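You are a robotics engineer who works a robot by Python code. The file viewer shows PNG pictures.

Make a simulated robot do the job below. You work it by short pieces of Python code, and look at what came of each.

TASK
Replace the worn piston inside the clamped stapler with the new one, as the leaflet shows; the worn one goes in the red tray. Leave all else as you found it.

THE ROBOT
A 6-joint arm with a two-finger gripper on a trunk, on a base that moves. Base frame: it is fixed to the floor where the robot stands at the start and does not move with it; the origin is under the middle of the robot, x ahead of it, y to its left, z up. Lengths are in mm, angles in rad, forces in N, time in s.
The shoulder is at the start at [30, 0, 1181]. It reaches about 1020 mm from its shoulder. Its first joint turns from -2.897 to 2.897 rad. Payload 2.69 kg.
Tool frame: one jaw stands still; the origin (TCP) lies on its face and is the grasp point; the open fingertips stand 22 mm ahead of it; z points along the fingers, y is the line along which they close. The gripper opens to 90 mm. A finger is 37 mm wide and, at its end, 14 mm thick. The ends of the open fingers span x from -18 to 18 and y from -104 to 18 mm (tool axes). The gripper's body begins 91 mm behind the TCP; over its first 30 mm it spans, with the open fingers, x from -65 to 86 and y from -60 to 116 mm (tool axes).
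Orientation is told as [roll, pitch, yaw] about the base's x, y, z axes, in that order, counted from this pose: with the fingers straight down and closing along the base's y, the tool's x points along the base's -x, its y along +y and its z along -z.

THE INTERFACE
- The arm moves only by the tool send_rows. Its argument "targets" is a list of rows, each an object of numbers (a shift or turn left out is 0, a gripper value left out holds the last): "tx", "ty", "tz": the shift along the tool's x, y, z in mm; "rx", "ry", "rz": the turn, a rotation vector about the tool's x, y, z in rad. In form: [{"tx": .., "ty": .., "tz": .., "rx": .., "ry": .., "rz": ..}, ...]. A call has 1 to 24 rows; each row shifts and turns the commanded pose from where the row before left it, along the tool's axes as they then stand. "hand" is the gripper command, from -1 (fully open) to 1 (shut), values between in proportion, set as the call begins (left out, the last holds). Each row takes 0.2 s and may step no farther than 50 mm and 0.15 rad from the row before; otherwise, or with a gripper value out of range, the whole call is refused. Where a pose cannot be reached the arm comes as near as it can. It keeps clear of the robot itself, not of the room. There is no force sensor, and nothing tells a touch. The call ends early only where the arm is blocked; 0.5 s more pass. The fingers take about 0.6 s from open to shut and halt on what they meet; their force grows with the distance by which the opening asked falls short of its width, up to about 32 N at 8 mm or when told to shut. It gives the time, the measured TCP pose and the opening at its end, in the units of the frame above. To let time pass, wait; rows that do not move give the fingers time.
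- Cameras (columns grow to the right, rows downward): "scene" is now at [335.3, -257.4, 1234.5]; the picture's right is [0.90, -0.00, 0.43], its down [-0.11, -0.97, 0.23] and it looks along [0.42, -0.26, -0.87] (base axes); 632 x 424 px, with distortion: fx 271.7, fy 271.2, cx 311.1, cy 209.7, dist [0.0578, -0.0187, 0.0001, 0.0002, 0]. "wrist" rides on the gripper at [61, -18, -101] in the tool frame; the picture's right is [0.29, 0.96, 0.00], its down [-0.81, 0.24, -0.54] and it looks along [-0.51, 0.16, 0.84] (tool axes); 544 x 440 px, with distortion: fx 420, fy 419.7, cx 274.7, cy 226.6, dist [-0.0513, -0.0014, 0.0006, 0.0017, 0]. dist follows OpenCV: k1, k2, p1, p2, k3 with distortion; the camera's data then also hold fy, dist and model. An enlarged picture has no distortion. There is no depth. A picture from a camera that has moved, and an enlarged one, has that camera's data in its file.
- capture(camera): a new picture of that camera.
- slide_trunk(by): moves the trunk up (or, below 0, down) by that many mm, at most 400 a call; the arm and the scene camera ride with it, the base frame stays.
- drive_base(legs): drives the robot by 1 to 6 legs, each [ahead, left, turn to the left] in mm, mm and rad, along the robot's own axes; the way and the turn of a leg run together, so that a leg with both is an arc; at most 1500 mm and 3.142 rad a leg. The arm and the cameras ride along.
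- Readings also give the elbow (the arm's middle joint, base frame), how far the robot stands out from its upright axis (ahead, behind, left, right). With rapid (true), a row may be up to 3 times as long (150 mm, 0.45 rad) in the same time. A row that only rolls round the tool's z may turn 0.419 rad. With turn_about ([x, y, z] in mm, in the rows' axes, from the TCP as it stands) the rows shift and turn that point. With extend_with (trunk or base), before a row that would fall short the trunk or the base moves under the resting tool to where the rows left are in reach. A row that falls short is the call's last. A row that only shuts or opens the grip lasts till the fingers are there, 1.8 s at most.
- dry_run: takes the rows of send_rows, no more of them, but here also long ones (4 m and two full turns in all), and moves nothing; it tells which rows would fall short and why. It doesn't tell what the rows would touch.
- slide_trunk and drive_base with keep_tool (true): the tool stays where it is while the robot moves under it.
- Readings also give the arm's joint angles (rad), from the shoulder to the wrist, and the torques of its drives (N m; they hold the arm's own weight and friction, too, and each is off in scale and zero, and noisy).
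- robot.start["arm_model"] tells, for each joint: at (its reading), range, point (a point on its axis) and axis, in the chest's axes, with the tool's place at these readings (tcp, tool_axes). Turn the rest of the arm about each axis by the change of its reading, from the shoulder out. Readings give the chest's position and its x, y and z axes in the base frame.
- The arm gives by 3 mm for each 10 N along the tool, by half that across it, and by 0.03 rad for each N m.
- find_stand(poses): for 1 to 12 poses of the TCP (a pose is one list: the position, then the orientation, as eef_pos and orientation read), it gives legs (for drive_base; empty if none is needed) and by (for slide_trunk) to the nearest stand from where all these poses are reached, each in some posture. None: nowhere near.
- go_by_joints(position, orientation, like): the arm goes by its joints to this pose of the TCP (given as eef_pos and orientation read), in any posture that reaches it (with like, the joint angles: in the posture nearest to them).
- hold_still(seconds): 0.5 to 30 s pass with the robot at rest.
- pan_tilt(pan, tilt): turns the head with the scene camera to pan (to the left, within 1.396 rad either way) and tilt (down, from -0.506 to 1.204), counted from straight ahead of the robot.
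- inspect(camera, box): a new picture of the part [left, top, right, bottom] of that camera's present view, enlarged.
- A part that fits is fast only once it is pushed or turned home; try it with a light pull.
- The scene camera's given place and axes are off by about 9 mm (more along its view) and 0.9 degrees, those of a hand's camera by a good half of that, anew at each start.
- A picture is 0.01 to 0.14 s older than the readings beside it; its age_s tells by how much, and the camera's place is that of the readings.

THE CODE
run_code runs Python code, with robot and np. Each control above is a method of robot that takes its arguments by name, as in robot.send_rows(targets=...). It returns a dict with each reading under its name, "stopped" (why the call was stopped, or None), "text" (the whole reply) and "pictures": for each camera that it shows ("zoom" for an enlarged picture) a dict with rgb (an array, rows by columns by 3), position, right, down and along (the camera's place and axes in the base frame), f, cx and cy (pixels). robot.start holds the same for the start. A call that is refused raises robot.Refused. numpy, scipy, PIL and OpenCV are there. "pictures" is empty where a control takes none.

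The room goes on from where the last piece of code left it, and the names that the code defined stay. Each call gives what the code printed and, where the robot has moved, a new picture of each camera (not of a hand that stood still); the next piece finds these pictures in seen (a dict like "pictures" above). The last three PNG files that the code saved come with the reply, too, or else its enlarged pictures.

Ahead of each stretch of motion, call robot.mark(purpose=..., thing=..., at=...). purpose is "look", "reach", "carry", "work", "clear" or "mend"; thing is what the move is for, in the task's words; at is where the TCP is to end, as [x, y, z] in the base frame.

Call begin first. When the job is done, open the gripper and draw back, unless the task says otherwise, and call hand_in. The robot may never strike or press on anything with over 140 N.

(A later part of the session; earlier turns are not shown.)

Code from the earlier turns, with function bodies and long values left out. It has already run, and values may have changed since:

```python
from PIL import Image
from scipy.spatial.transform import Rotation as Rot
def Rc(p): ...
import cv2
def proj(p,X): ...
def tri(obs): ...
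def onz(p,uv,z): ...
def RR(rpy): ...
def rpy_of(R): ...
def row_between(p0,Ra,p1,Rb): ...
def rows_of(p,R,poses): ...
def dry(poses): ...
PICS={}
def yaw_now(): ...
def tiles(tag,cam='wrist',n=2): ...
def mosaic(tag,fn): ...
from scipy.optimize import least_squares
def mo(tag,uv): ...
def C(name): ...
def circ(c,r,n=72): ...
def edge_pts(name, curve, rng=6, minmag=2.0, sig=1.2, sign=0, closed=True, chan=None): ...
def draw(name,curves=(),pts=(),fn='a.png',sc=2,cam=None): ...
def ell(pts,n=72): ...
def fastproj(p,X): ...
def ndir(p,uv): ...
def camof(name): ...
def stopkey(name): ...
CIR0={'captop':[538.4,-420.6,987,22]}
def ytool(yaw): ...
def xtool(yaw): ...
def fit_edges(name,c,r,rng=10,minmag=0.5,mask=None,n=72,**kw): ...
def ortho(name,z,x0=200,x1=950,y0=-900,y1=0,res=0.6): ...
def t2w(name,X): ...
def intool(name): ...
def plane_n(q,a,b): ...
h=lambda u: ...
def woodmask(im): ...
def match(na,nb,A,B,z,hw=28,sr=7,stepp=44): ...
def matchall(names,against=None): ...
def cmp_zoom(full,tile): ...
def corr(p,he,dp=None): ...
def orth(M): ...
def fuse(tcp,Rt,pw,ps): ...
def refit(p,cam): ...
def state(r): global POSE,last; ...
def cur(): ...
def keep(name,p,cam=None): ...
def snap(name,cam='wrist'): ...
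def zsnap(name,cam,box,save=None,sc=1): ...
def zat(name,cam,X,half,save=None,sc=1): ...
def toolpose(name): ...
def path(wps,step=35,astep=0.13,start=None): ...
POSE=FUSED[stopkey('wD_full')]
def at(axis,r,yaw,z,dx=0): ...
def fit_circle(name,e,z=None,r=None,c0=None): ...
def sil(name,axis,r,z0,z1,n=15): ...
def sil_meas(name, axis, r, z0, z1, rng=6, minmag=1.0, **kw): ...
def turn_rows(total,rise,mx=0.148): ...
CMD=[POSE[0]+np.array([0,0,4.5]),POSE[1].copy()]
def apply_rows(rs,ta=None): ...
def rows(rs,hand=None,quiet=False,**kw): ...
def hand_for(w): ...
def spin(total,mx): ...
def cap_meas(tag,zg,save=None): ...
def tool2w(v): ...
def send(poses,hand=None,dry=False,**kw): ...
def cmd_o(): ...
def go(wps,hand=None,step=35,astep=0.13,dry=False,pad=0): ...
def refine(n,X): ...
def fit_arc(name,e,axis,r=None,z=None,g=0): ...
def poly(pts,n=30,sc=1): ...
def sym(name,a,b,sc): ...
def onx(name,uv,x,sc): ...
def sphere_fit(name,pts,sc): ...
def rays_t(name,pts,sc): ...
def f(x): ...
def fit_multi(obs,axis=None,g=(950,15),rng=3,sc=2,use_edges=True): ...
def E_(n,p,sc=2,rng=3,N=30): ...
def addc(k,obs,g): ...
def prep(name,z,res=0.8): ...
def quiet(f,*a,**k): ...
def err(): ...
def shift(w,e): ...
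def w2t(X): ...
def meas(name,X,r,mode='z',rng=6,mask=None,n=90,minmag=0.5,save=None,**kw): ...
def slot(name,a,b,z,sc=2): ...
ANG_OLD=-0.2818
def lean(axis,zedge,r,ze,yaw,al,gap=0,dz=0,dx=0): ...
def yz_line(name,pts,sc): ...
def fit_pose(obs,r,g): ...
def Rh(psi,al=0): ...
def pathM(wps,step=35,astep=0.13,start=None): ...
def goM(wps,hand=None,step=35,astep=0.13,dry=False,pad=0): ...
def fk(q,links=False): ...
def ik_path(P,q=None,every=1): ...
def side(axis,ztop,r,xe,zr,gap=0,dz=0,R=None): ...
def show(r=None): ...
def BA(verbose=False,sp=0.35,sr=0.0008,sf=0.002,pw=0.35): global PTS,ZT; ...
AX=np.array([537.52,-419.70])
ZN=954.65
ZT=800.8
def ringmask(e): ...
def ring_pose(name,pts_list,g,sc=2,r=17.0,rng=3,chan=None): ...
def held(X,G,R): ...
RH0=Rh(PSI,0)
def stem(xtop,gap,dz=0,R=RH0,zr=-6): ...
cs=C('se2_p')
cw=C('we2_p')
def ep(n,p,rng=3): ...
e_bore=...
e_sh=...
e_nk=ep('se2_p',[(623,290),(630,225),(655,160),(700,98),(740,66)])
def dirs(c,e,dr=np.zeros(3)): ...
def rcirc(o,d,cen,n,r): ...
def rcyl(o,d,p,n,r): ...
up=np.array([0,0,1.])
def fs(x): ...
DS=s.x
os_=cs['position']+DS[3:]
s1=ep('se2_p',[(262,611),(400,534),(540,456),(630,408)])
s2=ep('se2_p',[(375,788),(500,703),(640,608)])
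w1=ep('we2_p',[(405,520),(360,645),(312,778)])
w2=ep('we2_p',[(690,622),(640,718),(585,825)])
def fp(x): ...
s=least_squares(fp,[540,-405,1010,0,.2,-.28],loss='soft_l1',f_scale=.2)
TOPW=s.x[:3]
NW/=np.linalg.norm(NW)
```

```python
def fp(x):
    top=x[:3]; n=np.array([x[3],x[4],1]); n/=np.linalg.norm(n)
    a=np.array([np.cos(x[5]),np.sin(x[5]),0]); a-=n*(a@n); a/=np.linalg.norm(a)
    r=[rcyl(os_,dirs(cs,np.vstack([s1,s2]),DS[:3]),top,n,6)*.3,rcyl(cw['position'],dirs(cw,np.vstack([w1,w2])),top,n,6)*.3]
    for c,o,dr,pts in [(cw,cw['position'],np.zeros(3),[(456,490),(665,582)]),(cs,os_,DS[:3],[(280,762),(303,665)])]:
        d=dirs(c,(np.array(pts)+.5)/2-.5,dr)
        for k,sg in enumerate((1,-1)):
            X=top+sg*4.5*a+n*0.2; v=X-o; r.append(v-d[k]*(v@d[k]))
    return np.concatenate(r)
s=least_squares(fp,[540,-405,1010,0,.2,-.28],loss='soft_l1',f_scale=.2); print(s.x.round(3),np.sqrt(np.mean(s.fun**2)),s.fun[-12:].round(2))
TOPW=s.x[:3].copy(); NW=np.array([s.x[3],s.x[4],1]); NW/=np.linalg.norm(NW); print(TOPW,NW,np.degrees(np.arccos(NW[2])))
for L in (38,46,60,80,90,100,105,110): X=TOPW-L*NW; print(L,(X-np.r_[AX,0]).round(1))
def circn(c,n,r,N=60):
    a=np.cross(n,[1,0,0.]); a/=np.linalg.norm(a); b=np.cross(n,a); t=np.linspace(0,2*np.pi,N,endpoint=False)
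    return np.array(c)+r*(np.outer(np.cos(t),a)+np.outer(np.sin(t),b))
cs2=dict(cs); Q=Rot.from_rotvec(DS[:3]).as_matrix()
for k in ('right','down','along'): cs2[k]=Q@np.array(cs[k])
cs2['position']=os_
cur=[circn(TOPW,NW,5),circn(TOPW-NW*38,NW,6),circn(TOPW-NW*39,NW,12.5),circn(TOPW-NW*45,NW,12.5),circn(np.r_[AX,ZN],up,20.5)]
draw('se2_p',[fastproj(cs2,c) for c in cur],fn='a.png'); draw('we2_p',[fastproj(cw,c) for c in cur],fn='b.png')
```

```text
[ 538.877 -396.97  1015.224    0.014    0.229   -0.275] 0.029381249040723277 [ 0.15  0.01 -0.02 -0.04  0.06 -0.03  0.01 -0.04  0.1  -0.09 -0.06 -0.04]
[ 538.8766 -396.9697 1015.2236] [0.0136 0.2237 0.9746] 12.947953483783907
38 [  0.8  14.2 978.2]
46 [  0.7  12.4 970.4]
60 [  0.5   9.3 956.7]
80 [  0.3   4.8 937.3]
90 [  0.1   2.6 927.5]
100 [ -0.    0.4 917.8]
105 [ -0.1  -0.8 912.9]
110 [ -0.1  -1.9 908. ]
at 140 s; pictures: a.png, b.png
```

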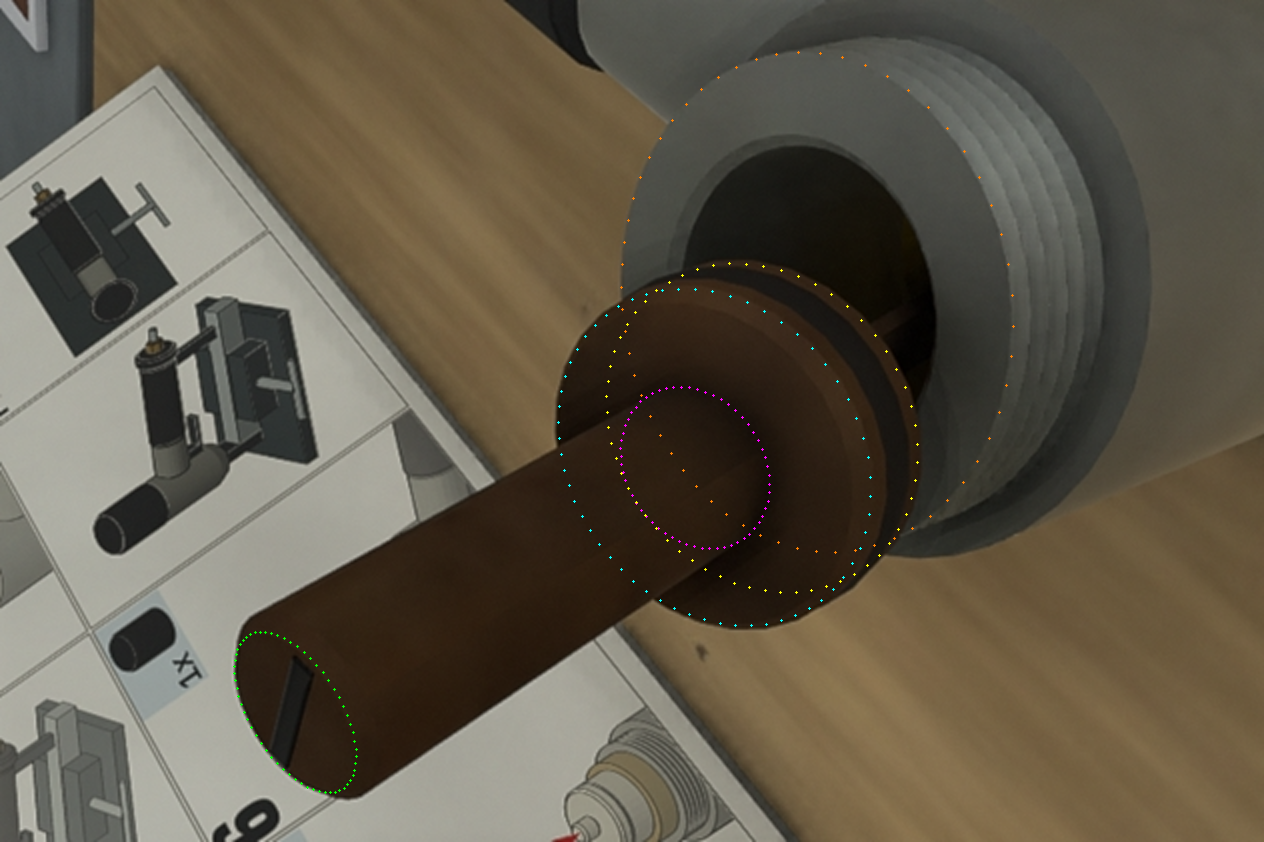

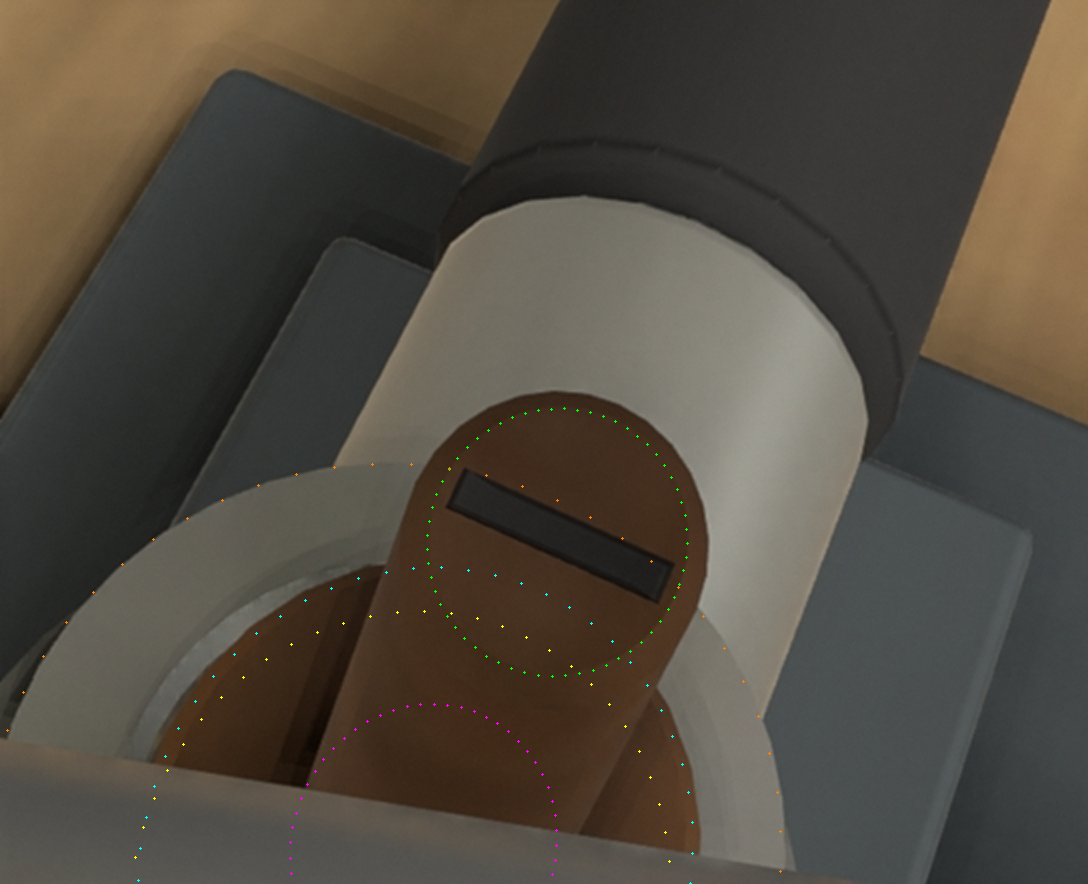

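```python
def Rz_y(z,y):
    z=np.array(z,float); z/=np.linalg.norm(z); y=np.array(y,float); y=y-z*(y@z); y/=np.linalg.norm(y); return np.c_[np.cross(y,z),y,z]
RW=Rz_y(-NW,RH0[:,1]); print(RW.round(3),rpy_of(RW))
pre=held(TOPW,[0,-8,42],RW); gr=held(TOPW,[0,-6.6,-8],RW); print(pre[0],gr[0])
q1=ik_path(pathM([pre,gr]),every=2)
print(goM([pre],dry=True))
print([k for k in PICS.keys()])
print(robot.start['arm_model'])
```

```text
[[-0.034 -0.999 -0.014]
 [-0.974  0.036 -0.224]
 [ 0.224  0.006 -0.975]] [0.0058 0.2259 1.5359]
[ 531.4527 -387.2867 1056.2008] [ 532.1723 -398.5201 1007.4642]
0 [ 532. -422. 1082.] [ 0.35  0.84  1.81 -1.79  1.31 -0.48] res 0.0 wrist [ 540. -186. 1111.]
2 [ 532. -415. 1077.] [ 0.36  0.74  1.81 -1.63  1.09 -0.63] res 0.0 wrist [ 540. -193. 1163.]
4 [ 532. -408. 1072.] [ 0.4   0.67  1.79 -1.39  0.89 -0.86] res 0.0 wrist [ 539. -213. 1209.]
6 [ 532. -401. 1067.] [ 0.45  0.63  1.73 -1.05  0.76 -1.2 ] res 0.0 wrist [ 538. -245. 1246.]
8 [ 532. -394. 1061.] [ 0.52  0.63  1.65 -0.64  0.74 -1.6 ] res 0.0 wrist [ 536. -286. 1274.]
10 [ 531. -387. 1056.] [ 0.59  0.66  1.55 -0.26  0.84 -1.96] res 0.0 wrist [ 535. -334. 1288.]
12 [ 532. -399. 1007.] [ 0.6   0.74  1.55 -0.28  0.76 -1.94] res 0.0 wrist [ 535. -345. 1239.]
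11 every row is in reach
{'stopped': None, 'text': 'every row is in reach', 'every row is in reach': '', 'pictures': {}}
['wA', 'wA_cap', 'wB', 'wB_cap', 'sB', 'wB_full', 'wB_00', 'wB_01', 'wB_10', 'wB_11', 'sB_full', 'sB_00', 'sB_01', 'sB_10', 'sB_11', 'wC_full', 'wC_00', 'wC_01', 'wC_10', 'wC_11', 'sC_full', 'sC_00', 'sC_01', 'sC_10', 'sC_11', 'wC_cap', 'w1', 'w2', 'sC_cap', 'wD_full', 'wD_00', 'wD_01', 'wD_10', 'wD_11', 'sD_full', 'sD_00', 'sD_01', 'sD_10', 'sD_11', 'wD_cap', 'S0', 'sz1', 'sz2', 'ss3', 'S2', 'wD_tip', 'wD_pad', 'sD_tip', 'sD_mv', 'wD_hub', 'wE_full', '_t', 'wE_cap', 'sE_full', 'wF_full', 'wF_cap', 'sF_full', 'wG_full', 'wG_cap', 'sG_full', 'wG_00', 'wG_01', 'wG_10', 'wG_11', 'sG_00', 'sG_01', 'sG_10', 'sG_11', 'wG_p', 'sG_l1', 'sG_l2', 'wH_full', 'wH_cap', 'sH_full', 'sH_00', 'sH_01', 'sH_10', 'sH_11', 'wH_00', 'wH_01', 'wH_10', 'wH_11', 'sH_seam', 'wI_full', 'wI_cap', 'sI_full', 'sI_seam', 'wJ_full', 'wJ_cap', 'sJ_full', 'wK_full', 'wK_cap', 'sK_full', 'wL_full', 'sL_full', 'wL_cap', 'wM_full', 'sM_full', 'wM_cap', 'wN_full', 'sN_full', 'wN_cap', 'wO_full', 'sO_full', 'wO_cap', 'wP_full', 'sP_full', 'wP_cap', 'wQ_full', 'sQ_full', 'wQ_cap', 'sQ_seam', 'wR_full', 'sR_full', 'wR_cap', 'wS_full', 'sS_full', 'wS_cap', 'wT_full', 'wT_00', 'wT_01', 'wT_10', 'wT_11', 'sT_full', 'sT_00', 'sT_01', 'sT_10', 'sT_11', 'sT_in', 'wT_in', 'wT2_full', 'sT2_full', 'wT2_cap', 'wU_full', 'wU_00', 'wU_01', 'wU_10', 'wU_11', 'sU_full', 'sV_full', 'sV_00', 'sV_01', 'sV_10', 'sV_11', 'wV_full', 'wV_00', 'wV_01', 'wV_10', 'wV_11', 'sV_p', 'wV_cap', 'wW_full', 'sW_full', 'wW_cap', 'sW_00', 'sW_01', 'sW_10', 'sW_11', 'wW_00', 'wW_01', 'wW_10', 'wW_11', 'sX_full', 'sX_00', 'sX_01', 'sX_10', 'sX_11', 'wX_full', 'wX_00', 'wX_01', 'wX_10', 'wX_11', 'sX_in', 'wX_f', 'wX_in', 'sX_in2',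 'wY_full', 'sY_full', 'wY_in', 'wZ_full', 'sZ_full', 'wZ_in', 'wa_full', 'sa_full', 'wa_in', 'wb_full', 'sb_full', 'wb_in', 'wc_full', 'wc_00', 'wc_01', 'wc_10', 'wc_11', 'sc_full', 'sc_00', 'sc_01', 'sc_10', 'sc_11', 'wd_full', 'sd_full', 'wd_in', 'we_full', 'se_full', 'we_in', 'wf_full', 'sf_full', 'wf_in', 'wg_full', 'wg_in', 'wh_full', 'wh_in', 'wi_full', 'si_full', 'wi_in', 'si_in', 'wj_full', 'sj_full', 'sj_00', 'sj_01', 'sj_10', 'sj_11', 'sj_p', 'wk_full', 'sk_full', 'sk_00', 'sk_01', 'sk_10', 'sk_11', 'wk_in', 'wl_full', 'sl_full', 'wl_in', 'sl_in', 'wm_full', 'sm_full', 'wm_in', 'wm_stem', 'wn_full', 'wn_in', 'wo_full', 'so_full', 'wo_in', 'so_in', 'wp_full', 'sp_full', 'wp_in', 'wq_full', 'sq_full', 'wq_in', 'sq_in', 'wr_in', 'ws_full', 'ss_full', 'ws_in', 'ss_in', 'ss_b', 'ws_f', 'wt_full', 'st_full', 'wt_in', 'st_in', 'wu_full', 'su_full', 'wu_in', 'wv_full', 'sv_full', 'wv_in', 'wv_bore', 'wx_full', 'sx_full', 'wx_in', 'wy_full', 'sy_full', 'sy_in', 'wy_in', 'wy_b', 'wz_full', 'sz_full', 'wz_in', 'wz_v', 'wz_T', 'wa2_full', 'sa2_full', 'wa2_in', 'wb2_full', 'wb2_in', 'wc2_full', 'wc2_in', 'wd2_full', 'sd2_full', 'wd2_in', 'we2_full', 'se2_full', 'se2_00', 'se2_01', 'se2_10', 'se2_11', 'we2_in', 'se2_p', 'we2_p', 'wf0', 'sf0']
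{'at': [0.92694, 0.13526, 0.0, 2.01463, 0.0, 0.991, -0.92712], 'range': [[-2.86234, 2.86234], [-1.46608, 2.05949], [0.0, 0.0], [0.03491, 2.56563], [-2.86234, 2.86234], [-2.00713, 2.00713], [-3.00197, 3.00197]], 'point': [[28.5, 1.5, -172.4], [28.3, 1.7, 0.7], [37.9, -11.2, 121.3], [84.0, -72.8, 397.5], [157.3, -170.3, 365.3], [285.4, -341.0, 226.4], [285.5, -341.1, 156.4]], 'axis': [[0.0015, -0.0014, -1.0], [0.7998, 0.6003, 0.0003], [0.0, 0.0, 0.0], [0.7998, 0.6003, 0.0003], [0.5032, -0.6702, -0.5455], [0.7998, 0.6003, 0.0003], [0.0019, -0.002, -1.0]], 'slides': [False, False, False, False, False, False, False], 'tcp': [285.8, -341.5, -11.6], 'tool_axes': [[-1.0, -0.0001, -0.0019], [-0.0001, 1.0, -0.002], [0.0019, -0.002, -1.0]]}
at 140 s; pictures: scene, wrist
```

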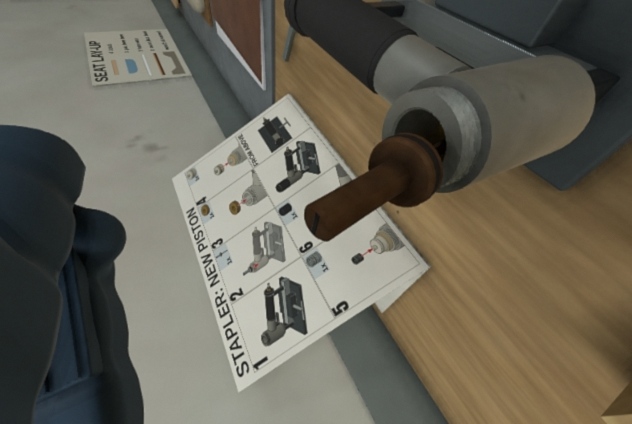

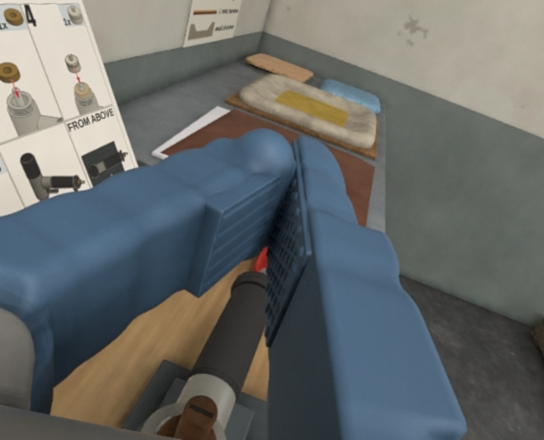

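```python
robot.mark(purpose='mend',thing='worn piston',at=list(map(float,gr[0])))
pre=held(TOPW,[0,-8,30],RW)
r=goM([pre],hand=hand_for(32))
snap('wg2_full','wrist'); snap('sg2_full','scene')
zat('wg2_in','wrist',TOPW-NW*20,70)
cur=[circn(TOPW,NW,5),circn(TOPW-NW*38,NW,6),circn(TOPW-NW*39,NW,12.9),circn(np.r_[AX,ZN],up,20.5)]
draw('wg2_in',[fastproj(C('wg2_in'),c) for c in cur],fn='a.png')
print(POSE[1].T@(TOPW-POSE[0]),POSE[1].T@NW)
```

```text
t 142.3 pos [ 531.79 -389.99 1045.19] z [-0.0145 -0.2269 -0.9738] y [-0.9992  0.0383  0.0059] w 32.1 stopped None
  q [0.586, 0.663, 0.0, 1.564, -0.272, 0.815, -1.943] tau [-0.27, -26.45, 0.71, -10.02, -0.21, -0.13, -0.14]
  actual-cmd [ 0.5  -0.02  0.68] [-0.0033  0.0004 -0.0021]
[-0.2748 -7.5273 30.6581] [ 0.0033  0.0008 -1.    ]
at 142 s; pictures: scene, wrist, a.png
```

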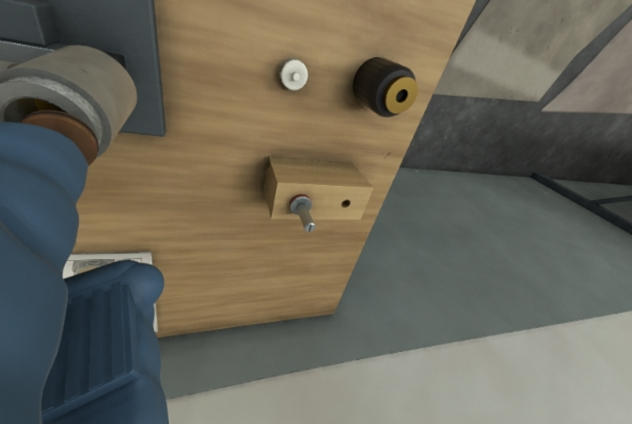

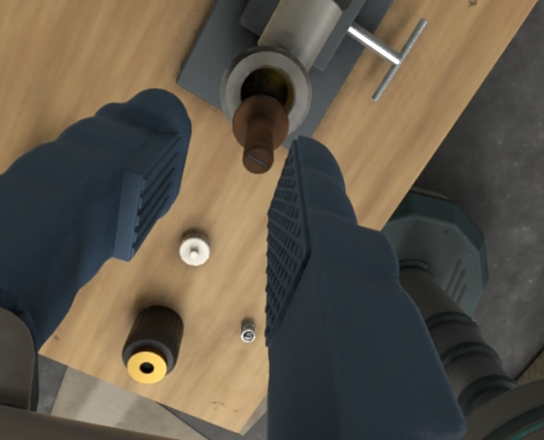

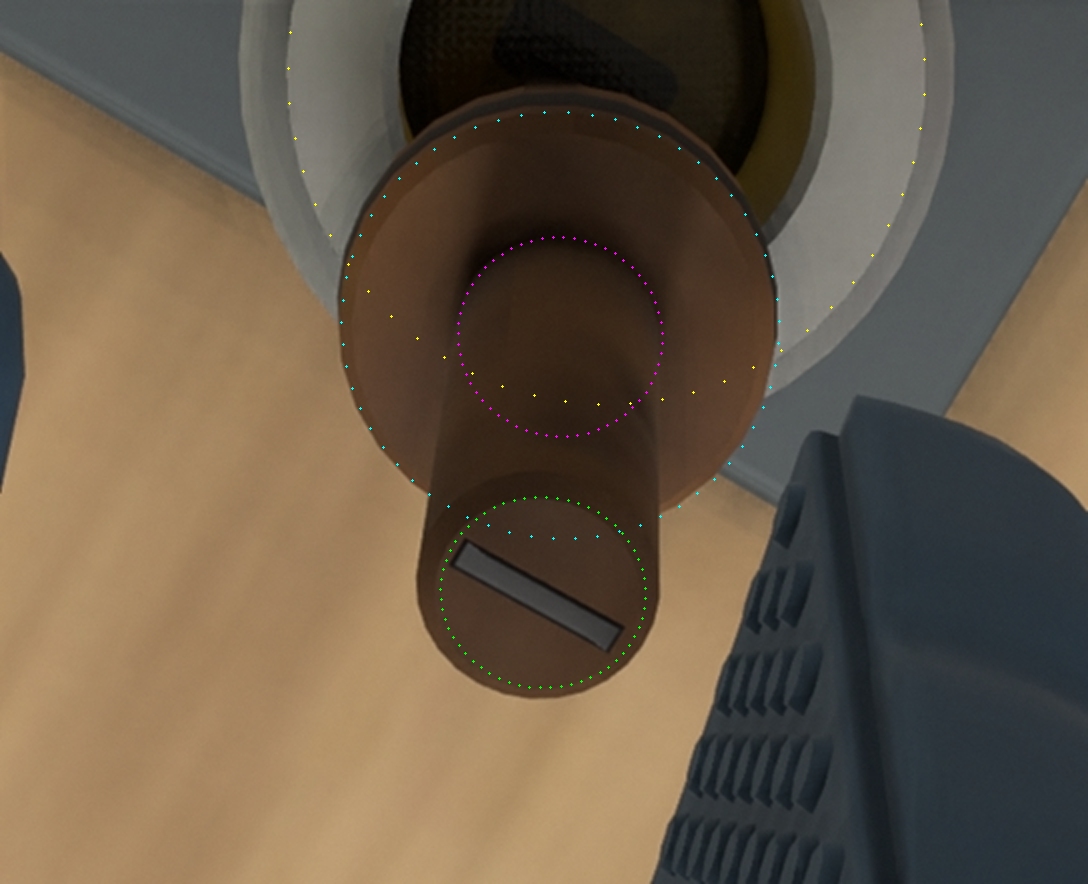

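```python
zat('wg2_bore','wrist',np.r_[AX,930],46)
def bright(name,fn,g=0.55,sc=2,gain=1.0,curves=()):
    im=PICS[name]['rgb'].astype(float)/255; im=np.clip(im*gain,0,1)**g; im=cv2.resize((im*255).astype(np.uint8),None,fx=sc,fy=sc,interpolation=cv2.INTER_CUBIC).copy()
    cols=[(0,255,0),(255,0,255),(0,255,255),(255,255,0),(255,128,0)]
    for i,c in enumerate(curves):
        for u in c:
            if abs(u).max()<1e4: cv2.circle(im,(int(round((u[0]+.5)*sc-.5)),int(round((u[1]+.5)*sc-.5))),1,cols[i%5],-1)
    Image.fromarray(im).save(fn)
bright('wg2_bore','a.png',gain=2.0); print(C('wg2_bore')['position'])
```

```text
[ 551.9971 -424.1258 1172.0917]
at 142 s; pictures: a.png
```

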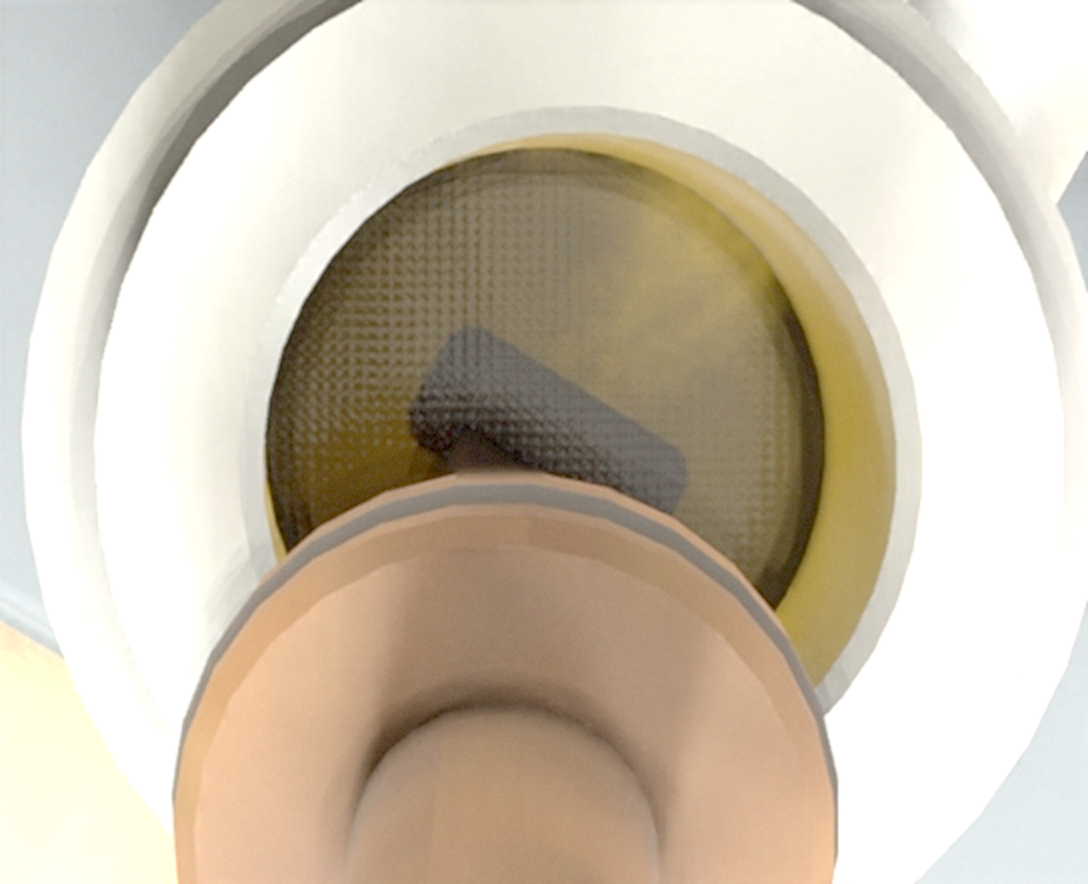

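```python
cb=C('wg2_bore')
e=ep('wg2_bore',[(600,155),(670,180),(740,232),(790,300),(818,380),(823,450),(808,540),(782,600)],rng=3)
d=dirs(cb,e)
s=least_squares(lambda x:rcirc(cb['position'],d,np.r_[AX,x[0]],up,x[1]),[925,13.3]); print(s.x,np.sqrt(np.mean(s.fun**2)))
s=least_squares(lambda x:rcirc(cb['position'],d,np.r_[AX,x[0]],up,13.3),[925]); print(s.x,np.sqrt(np.mean(s.fun**2)))
e2=ep('wg2_bore',[(560,133),(660,148),(760,205),(840,290),(885,390),(893,480),(875,580),(835,670)],rng=3); d2=dirs(cb,e2)
s=least_squares(lambda x:rcirc(cb['position'],d2,np.r_[AX,x[0]],up,x[1]),[953,13.3]); print(s.x,np.sqrt(np.mean(s.fun**2)))
for zb in (925,920):
    P=[]
    for uv in [(485,330),(680,452),(450,335),(412,400),(688,470),(672,512),(415,440)]:
        dd=dirs(cb,(np.array([uv])+.5)/2-.5)[0]; h=cb['position']+dd*(zb-cb['position'][2])/dd[2]; v=h[:2]-AX
        a=ANG_OLD; P.append([v@[np.cos(a),np.sin(a)],v@[-np.sin(a),np.cos(a)]])
    print(zb,np.round(P,2).tolist())
```

```text
[927.3252  13.273 ] 0.03167621036756884
[927.0349] 0.032727319783729884
[958.6542  12.8389] 0.22514155834463648
925 [[5.11, -2.96], [-5.76, -2.9], [6.43, -1.92], [6.55, 1.56], [-6.52, -2.38], [-6.83, -0.32], [5.52, 3.08]]
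920 [[4.9, -3.02], [-6.18, -2.96], [6.26, -1.95], [6.37, 1.6], [-6.96, -2.43], [-7.28, -0.32], [5.33, 3.14]]
at 142 s; pictures: none, as the robot has not moved
```

```python
ZB=927.1
r=rows([dict(tz=20,ty=-0.6,tx=-0.2),dict(tz=13,ty=-0.3),dict(tz=5.3)])
print(POSE[1].T@(TOPW-POSE[0]))
zat('wh2_in','wrist',TOPW-NW*20,80)
draw('wh2_in',[fastproj(C('wh2_in'),c) for c in cur],fn='a.png')
```

```text
t 143.4 pos [ 530.73 -399.38 1006.58] z [-0.0149 -0.2271 -0.9738] y [-0.9992  0.0385  0.0063] w 32.1 stopped None
  q [0.6, 0.726, 0.0, 1.567, -0.29, 0.749, -1.93] tau [-0.3, -26.66, 0.6, -10.07, -0.32, -0.18, -0.07]
  actual-cmd [-0.95 -1.   -0.55] [-0.0036  0.0008 -0.0023]
[-0.67   -7.9947 -9.0803]
at 143 s; pictures: scene, wrist, a.png
```

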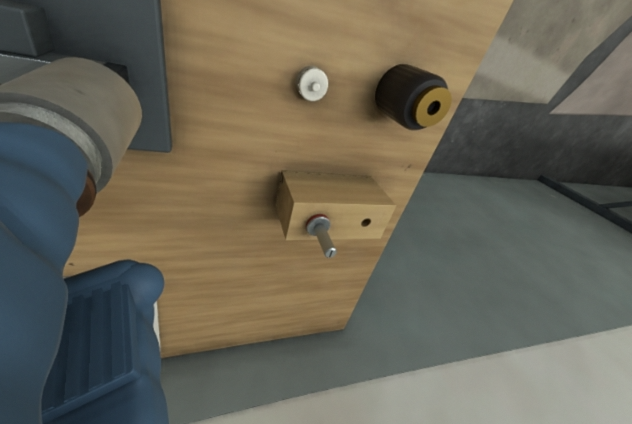

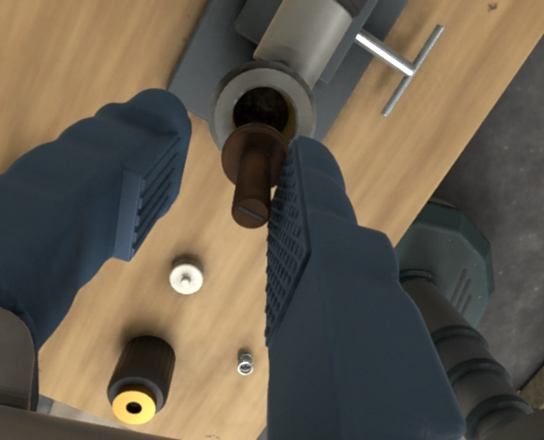

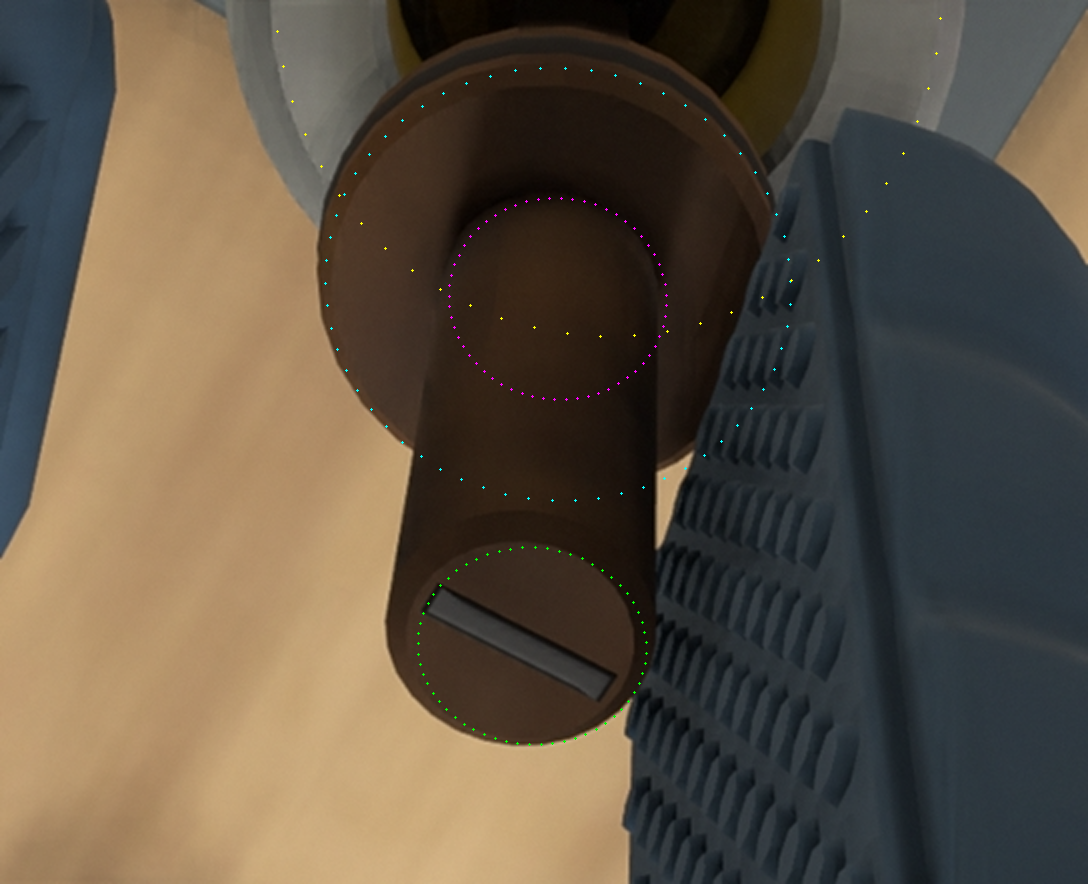

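```python
r=rows([dict(ty=-2.3,tx=-0.4)])
r=rows([{}],hand=hand_for(4))
print(POSE[1].T@(TOPW-POSE[0]))
zat('wi2_in','wrist',TOPW-NW*20,80)
draw('wi2_in',[fastproj(C('wi2_in'),c) for c in cur],fn='a.png')
```

```text
t 144.1 pos [ 533.15 -398.81 1007.72] z [-0.0146 -0.2272 -0.9737] y [-0.9993  0.0382  0.0061] w 32.1 stopped None
  q [0.597, 0.728, 0.0, 1.559, -0.29, 0.754, -1.929] tau [-0.62, -26.56, 0.62, -9.86, -0.13, 0.0, -0.16]
  actual-cmd [-0.84 -0.75  0.69] [-0.0037  0.0006 -0.002 ]
t 145.0 pos [ 533.67 -399.29 1007.52] z [-0.0159 -0.2246 -0.9743] y [-0.9992  0.0386  0.0074] w 10.4 stopped None
  q [0.597, 0.73, 0.0, 1.555, -0.286, 0.759, -1.93] tau [-0.1, -26.55, 0.85, -10.0, -0.17, 0.01, -0.16]
  actual-cmd [-0.32 -1.22  0.49] [-0.001   0.0018 -0.0024]
[-0.7143 -5.057  -8.1097]
at 145 s; pictures: scene, wrist, a.png
```

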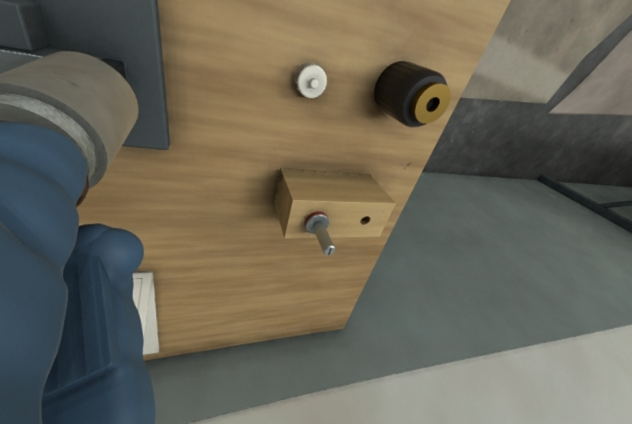

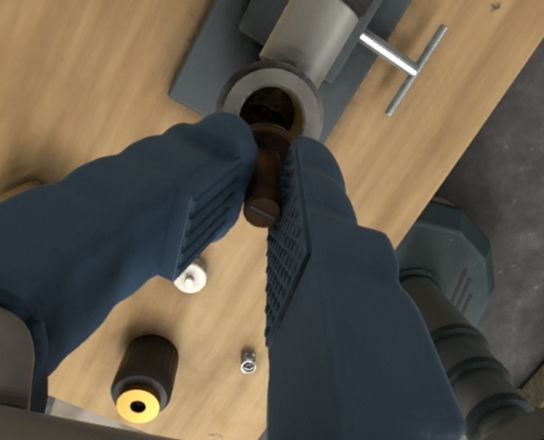

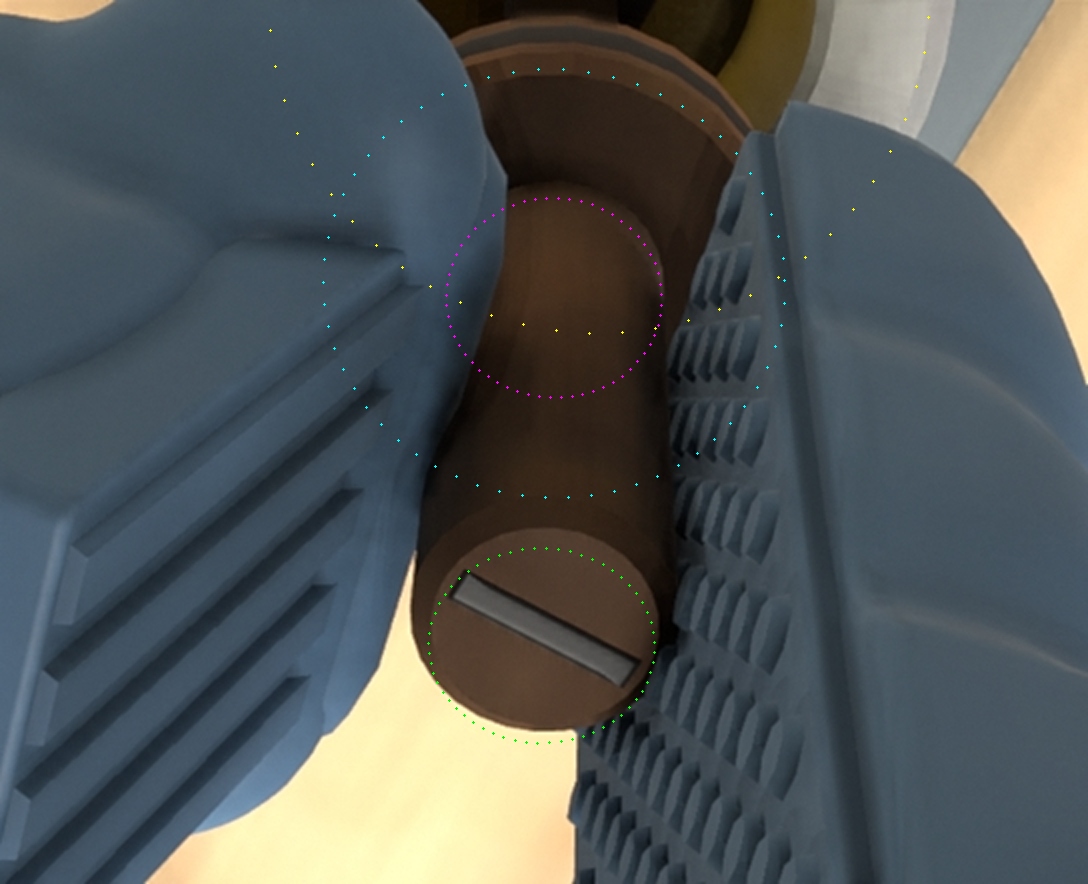

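```python
T=np.array([400,-810,815.])
for n in PICS:
    if n=='_t': continue
    try:
        c=C(n); v=(T-c['position'])@Rc(c)
        if v[2]<50 or np.hypot(v[0],v[1])/v[2]>1.4: continue
        u=fastproj(c,T)[0]; h,w=PICS[n]['rgb'].shape[:2]
        if 0<u[0]<w and 0<u[1]<h:
            px=PICS[n]['rgb'][int(u[1]),int(u[0])]
            print(n,u.round(0),c['position'].round(0),round(c['f']),px)
    except Exception as e: print(n,e)
```

```text
wB [ 23. 276.] [ 350. -343. 1233.] 419 [137  34  27]
sB [358. 165.] [ 462. -397. 1197.] 272 [117  30  23]
wB_full [ 23. 276.] [ 350. -343. 1233.] 419 [144  36  28]
wB_01 [ 56. 112.] [ 350. -343. 1233.] 802 [120  30  22]
sB_full [358. 165.] [ 462. -397. 1197.] 272 [117  31  24]
sB_10 [ 93. 327.] [ 462. -397. 1197.] 553 [108  27  20]
wC_full [248. 377.] [ 591. -369. 1190.] 419 [167  45  35]
wC_01 [498. 304.] [ 591. -369. 1190.] 802 [144  37  29]
S2 [250. 269.] [ 334. -302. 1246.] 272 [130  34  25]
sG_full [295. 312.] [ 615. -396. 1071.] 272 [126  32  25]
sG_01 [583. 202.] [ 615. -396. 1071.] 554 [164  45  35]
sM_full [295. 310.] [ 615. -395. 1073.] 272 [126  32  25]
sP_full [289. 312.] [ 614. -394. 1076.] 272 [128  33  25]
sS_full [291. 306.] [ 614. -394. 1081.] 272 [128  33  26]
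sT_full [275. 279.] [ 615. -394. 1152.] 272 [125  33  26]
sT_01 [543. 137.] [ 615. -394. 1152.] 554 [154  40  32]
sT2_full [275. 279.] [ 615. -394. 1152.] 272 [126  33  26]
sX_full [225. 362.] [ 602. -297. 1095.] 272 [120  40  34]
sX_01 [443. 301.] [ 602. -297. 1095.] 554 [144  37  29]
sY_full [205. 343.] [ 593. -380. 1099.] 272 [128  33  25]
sZ_full [202. 355.] [ 595. -383. 1081.] 272 [127  33  24]
sa_full [202. 356.] [ 595. -384. 1080.] 272 [129  34  25]
sb_full [198. 341.] [ 595. -384. 1108.] 272 [128  33  26]
sf_full [207. 357.] [ 597. -375. 1077.] 272 [129  33  26]
si_full [203. 342.] [ 597. -379. 1103.] 272 [127  32  25]
sl_full [219. 364.] [ 602. -323. 1087.] 272 [132  36  27]
sm_full [208. 366.] [ 598. -373. 1066.] 272 [129  33  26]
so_full [207. 366.] [ 598. -375. 1060.] 272 [130  34  26]
sp_full [218. 407.] [ 594. -387. 1063.] 272 [130  34  26]
sq_full [216. 399.] [ 594. -387. 1068.] 272 [130  33  25]
ws_full [303. 189.] [ 545. -307. 1044.] 419 [54 69 81]
ws_f [403. 177.] [ 545. -307. 1044.] 599 [50 63 75]
wt_full [308. 186.] [ 547. -317. 1034.] 419 [64 81 98]
wt_in [478. 103.] [ 547. -317. 1034.] 831 [ 73  94 113]
wu_full [311. 184.] [ 548. -317. 1033.] 419 [ 72  94 113]
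wu_in [470. 104.] [ 548. -317. 1033.] 832 [ 77 100 122]
wv_full [301. 206.] [ 548. -317. 1064.] 419 [ 67  85 101]
wv_in [452. 141.] [ 548. -317. 1064.] 830 [62 80 95]
wx_full [136.  15.] [637. -83. 943.] 419 [119 110  93]
sx_full [176. 129.] [559. -77. 841.] 272 [89 96 96]
wy_full [135.   8.] [636. -80. 933.] 419 [100  91  77]
sy_full [172. 131.] [558. -74. 831.] 272 [89 55 50]
wz_full [132.  22.] [632. -79. 959.] 419 [108 100  87]
sz_full [182. 130.] [555. -73. 857.] 272 [112  41  35]
wa2_full [316. 191.] [ 551. -311. 1046.] 419 [ 75  99 120]
wa2_in [503.  27.] [ 551. -311. 1046.] 1023 [ 91 119 146]
wb2_full [323. 185.] [ 558. -310. 1036.] 419 [ 72  95 114]
wb2_in [448.  80.] [ 558. -310. 1036.] 1029 [ 94 122 148]
wc2_full [322. 186.] [ 556. -310. 1037.] 419 [ 79 102 125]
wc2_in [456.  76.] [ 556. -310. 1037.] 1028 [ 97 125 152]
wd2_full [317. 197.] [ 557. -311. 1054.] 419 [ 81 105 129]
wd2_in [459.  57.] [ 557. -311. 1054.] 1026 [102 133 162]
we2_full [296. 249.] [ 556. -310. 1147.] 419 [36 46 55]
we2_in [389. 104.] [ 556. -310. 1147.] 725 [37 48 59]
wf0 [296. 249.] [ 556. -310. 1147.] 419 [40 52 61]
at 145 s; pictures: none, as the robot has not moved
```

```python
bright('wC_01','a.png',g=.8); bright('sB_full','b.png',g=.8); bright('sT_01','c.png',g=.8)
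```

```text
at 145 s; pictures: a.png, b.png, c.png
```

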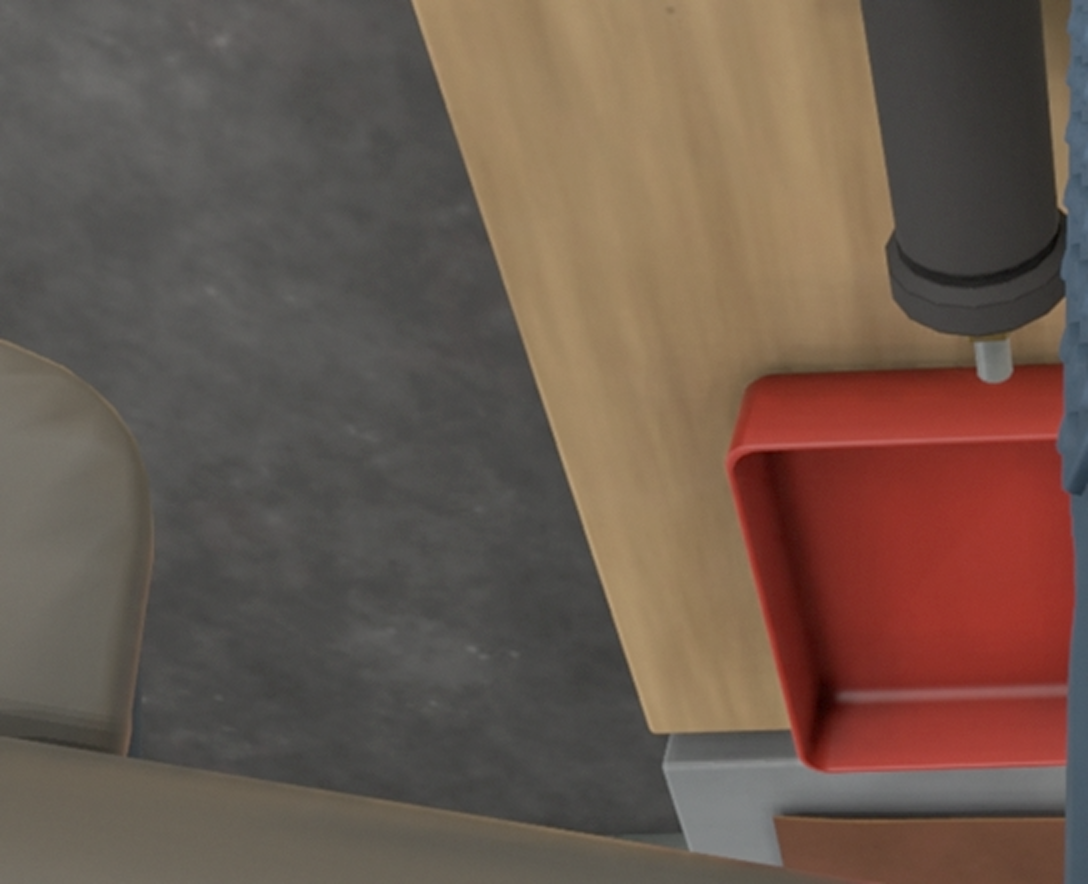

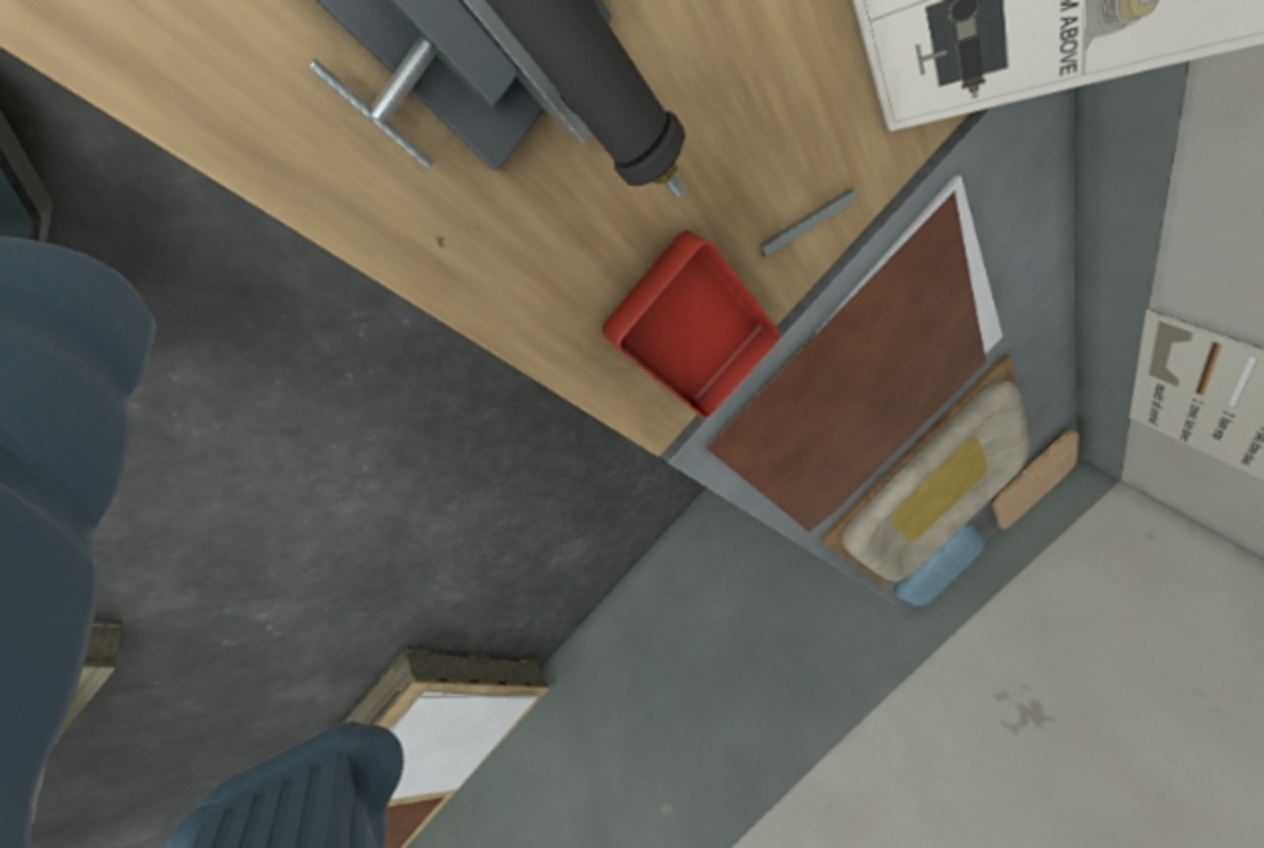

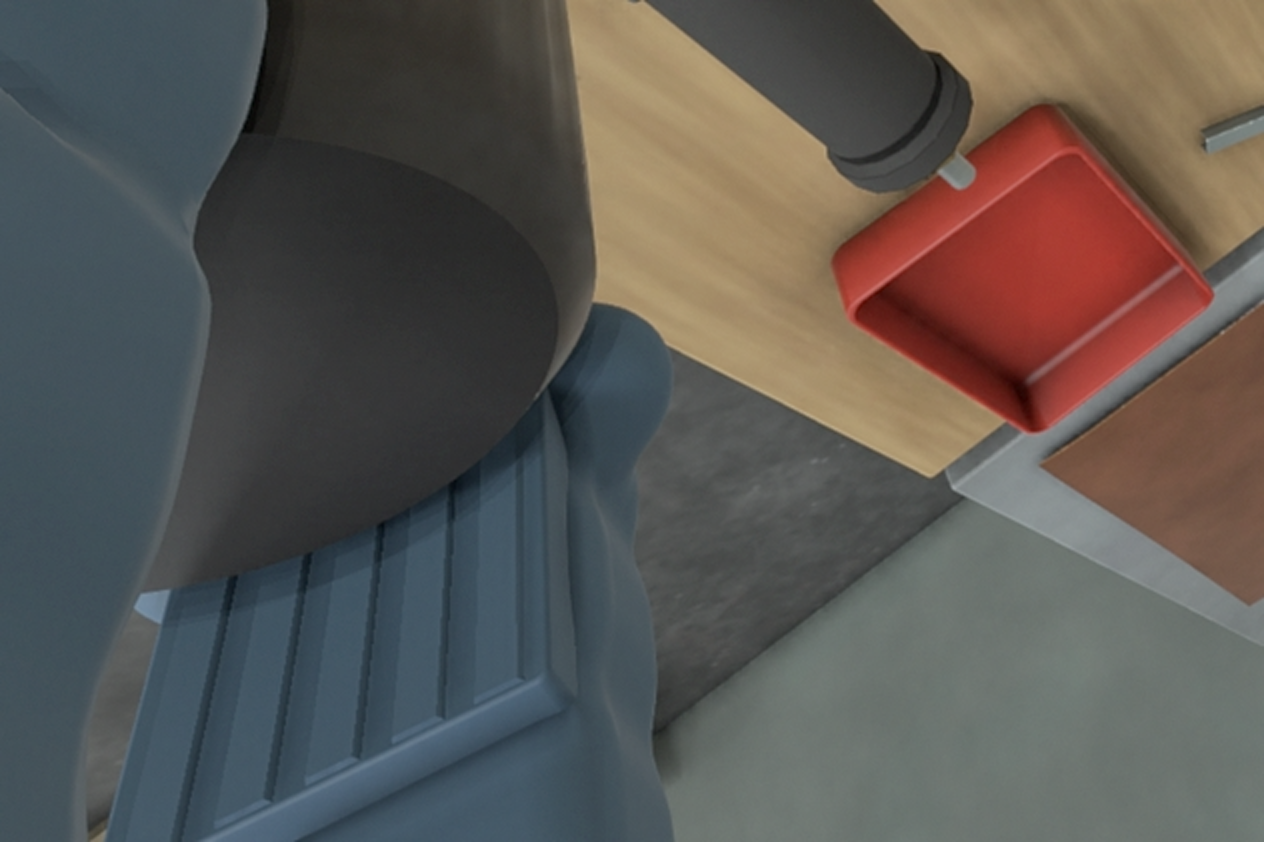

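```python
def px2(uv): return (np.array(uv,float)+.5)/2-.5
def oz(n,uv,z):
    c=C(n); d=dirs(c,px2([uv]))[0]; return (c['position']+d*(z-c['position'][2])/d[2]).round(1)
print('bottom near-left',oz('wC_01',(752,378),ZT),oz('sT_01',(833,258),ZT),' near-right',oz('sT_01',(1047,103),ZT))
print('table corner',oz('wC_01',(651,733),ZT),oz('sT_01',(933,476),ZT),oz('sB_full',(660,457),ZT))
for z in (830,835,840,845):
    print(z,'wC',oz('wC_01',(728,455),z),oz('wC_01',(808,770),z),'sT',oz('sT_01',(846,315),z),oz('sT_01',(1030,434),z),oz('sT_01',(1215,295),z),oz('sT_01',(1078,143),z))
    print('   sB',oz('sB_full',(612,340),z),oz('sB_full',(705,416),z),oz('sB_full',(781,335),z),oz('sB_full',(704,243),z))
print('nipple',tri([(C('wC_01'),px2((995,378))),(C('sB_full'),px2((680,195))),(C('sT_01'),px2((967,182)))]))
print('T handle',tri([(C('sB_full'),px2((373,115))),(C('wg2_full'),(397,61))]))
```

```text
bottom near-left [ 358.1 -690.7  800.8] [ 357.5 -691.7  800.8]  near-right [ 466.9 -723.9  800.8]
table corner [ 236.9 -851.3  800.8] [ 239.  -850.1  800.8] [ 236.6 -853.3  800.8]
830 wC [ 353.8 -694.4  830. ] [ 308.2 -854.4  830. ] sT [ 353.5 -693.2  830. ] [ 307.6 -847.9  830. ] [ 422.7 -882.7  830. ] [ 469.  -725.9  830. ]
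   sB [ 360.6 -685.4  830. ] [ 313.3 -848.2  830. ] [ 424.8 -884.   830. ] [ 466.3 -724.7  830. ]
835 wC [ 357.1 -689.9  835. ] [ 312.1 -847.6  835. ] sT [ 357.6 -688.5  835. ] [ 312.4 -840.9  835. ] [ 425.7 -875.2  835. ] [ 471.2 -720.7  835. ]
   sB [ 362.  -681.4  835. ] [ 315.3 -842.   835. ] [ 425.3 -877.4  835. ] [ 466.3 -720.3  835. ]
840 wC [ 360.4 -685.3  840. ] [ 316.1 -840.9  840. ] sT [ 361.6 -683.9  840. ] [ 317.2 -833.9  840. ] [ 428.7 -867.6  840. ] [ 473.5 -715.6  840. ]
   sB [ 363.3 -677.5  840. ] [ 317.3 -835.9  840. ] [ 425.8 -870.7  840. ] [ 466.2 -715.8  840. ]
845 wC [ 363.7 -680.8  845. ] [ 320.  -834.1  845. ] sT [ 365.7 -679.2  845. ] [ 322.  -826.8  845. ] [ 431.7 -860.   845. ] [ 475.8 -710.5  845. ]
   sB [ 364.7 -673.6  845. ] [ 319.3 -829.7  845. ] [ 426.3 -864.1  845. ] [ 466.1 -711.3  845. ]
nipple (array([ 481.6, -612.2,  917.4]), [0.6, 0.5, 0.2])
T handle (array([ 436.8, -466.2,  831.3]), [0.9, 0.9])
at 145 s; pictures: none, as the robot has not moved
```

```python
p0=CMD[0].copy()
robot.mark(purpose='carry',thing='worn piston',at=[379.,-750.,857.])
r=goM([(p0+NW*6,RW),(p0+NW*18,RW),(p0+NW*18+[0,0,55],RW,25)])
snap('wj2_full','wrist'); snap('sj2_full','scene')
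zat('wj2_in','wrist',POSE[0]+POSE[1]@[0,-6,40],80,'a.png',2)
zat('sj2_in','scene',POSE[0]+POSE[1]@[0,-6,70],70,'b.png',2)
zat('wj2_bore','wrist',np.r_[AX,930],46); bright('wj2_bore','c.png',gain=1.5)
```

```text
t 146.5 pos [ 533.18 -394.78 1079.65] z [-0.0169 -0.2255 -0.9741] y [-0.9992  0.0393  0.0082] w 10.4 stopped None
  q [0.592, 0.632, 0.0, 1.517, -0.253, 0.892, -1.976] tau [-0.55, -25.74, 0.74, -10.9, -0.36, -0.11, -0.08]
  actual-cmd [-1.05 -0.74  0.08] [-0.0019  0.0027 -0.0031]
at 146 s; pictures: scene, wrist, a.png, b.png, c.png
```

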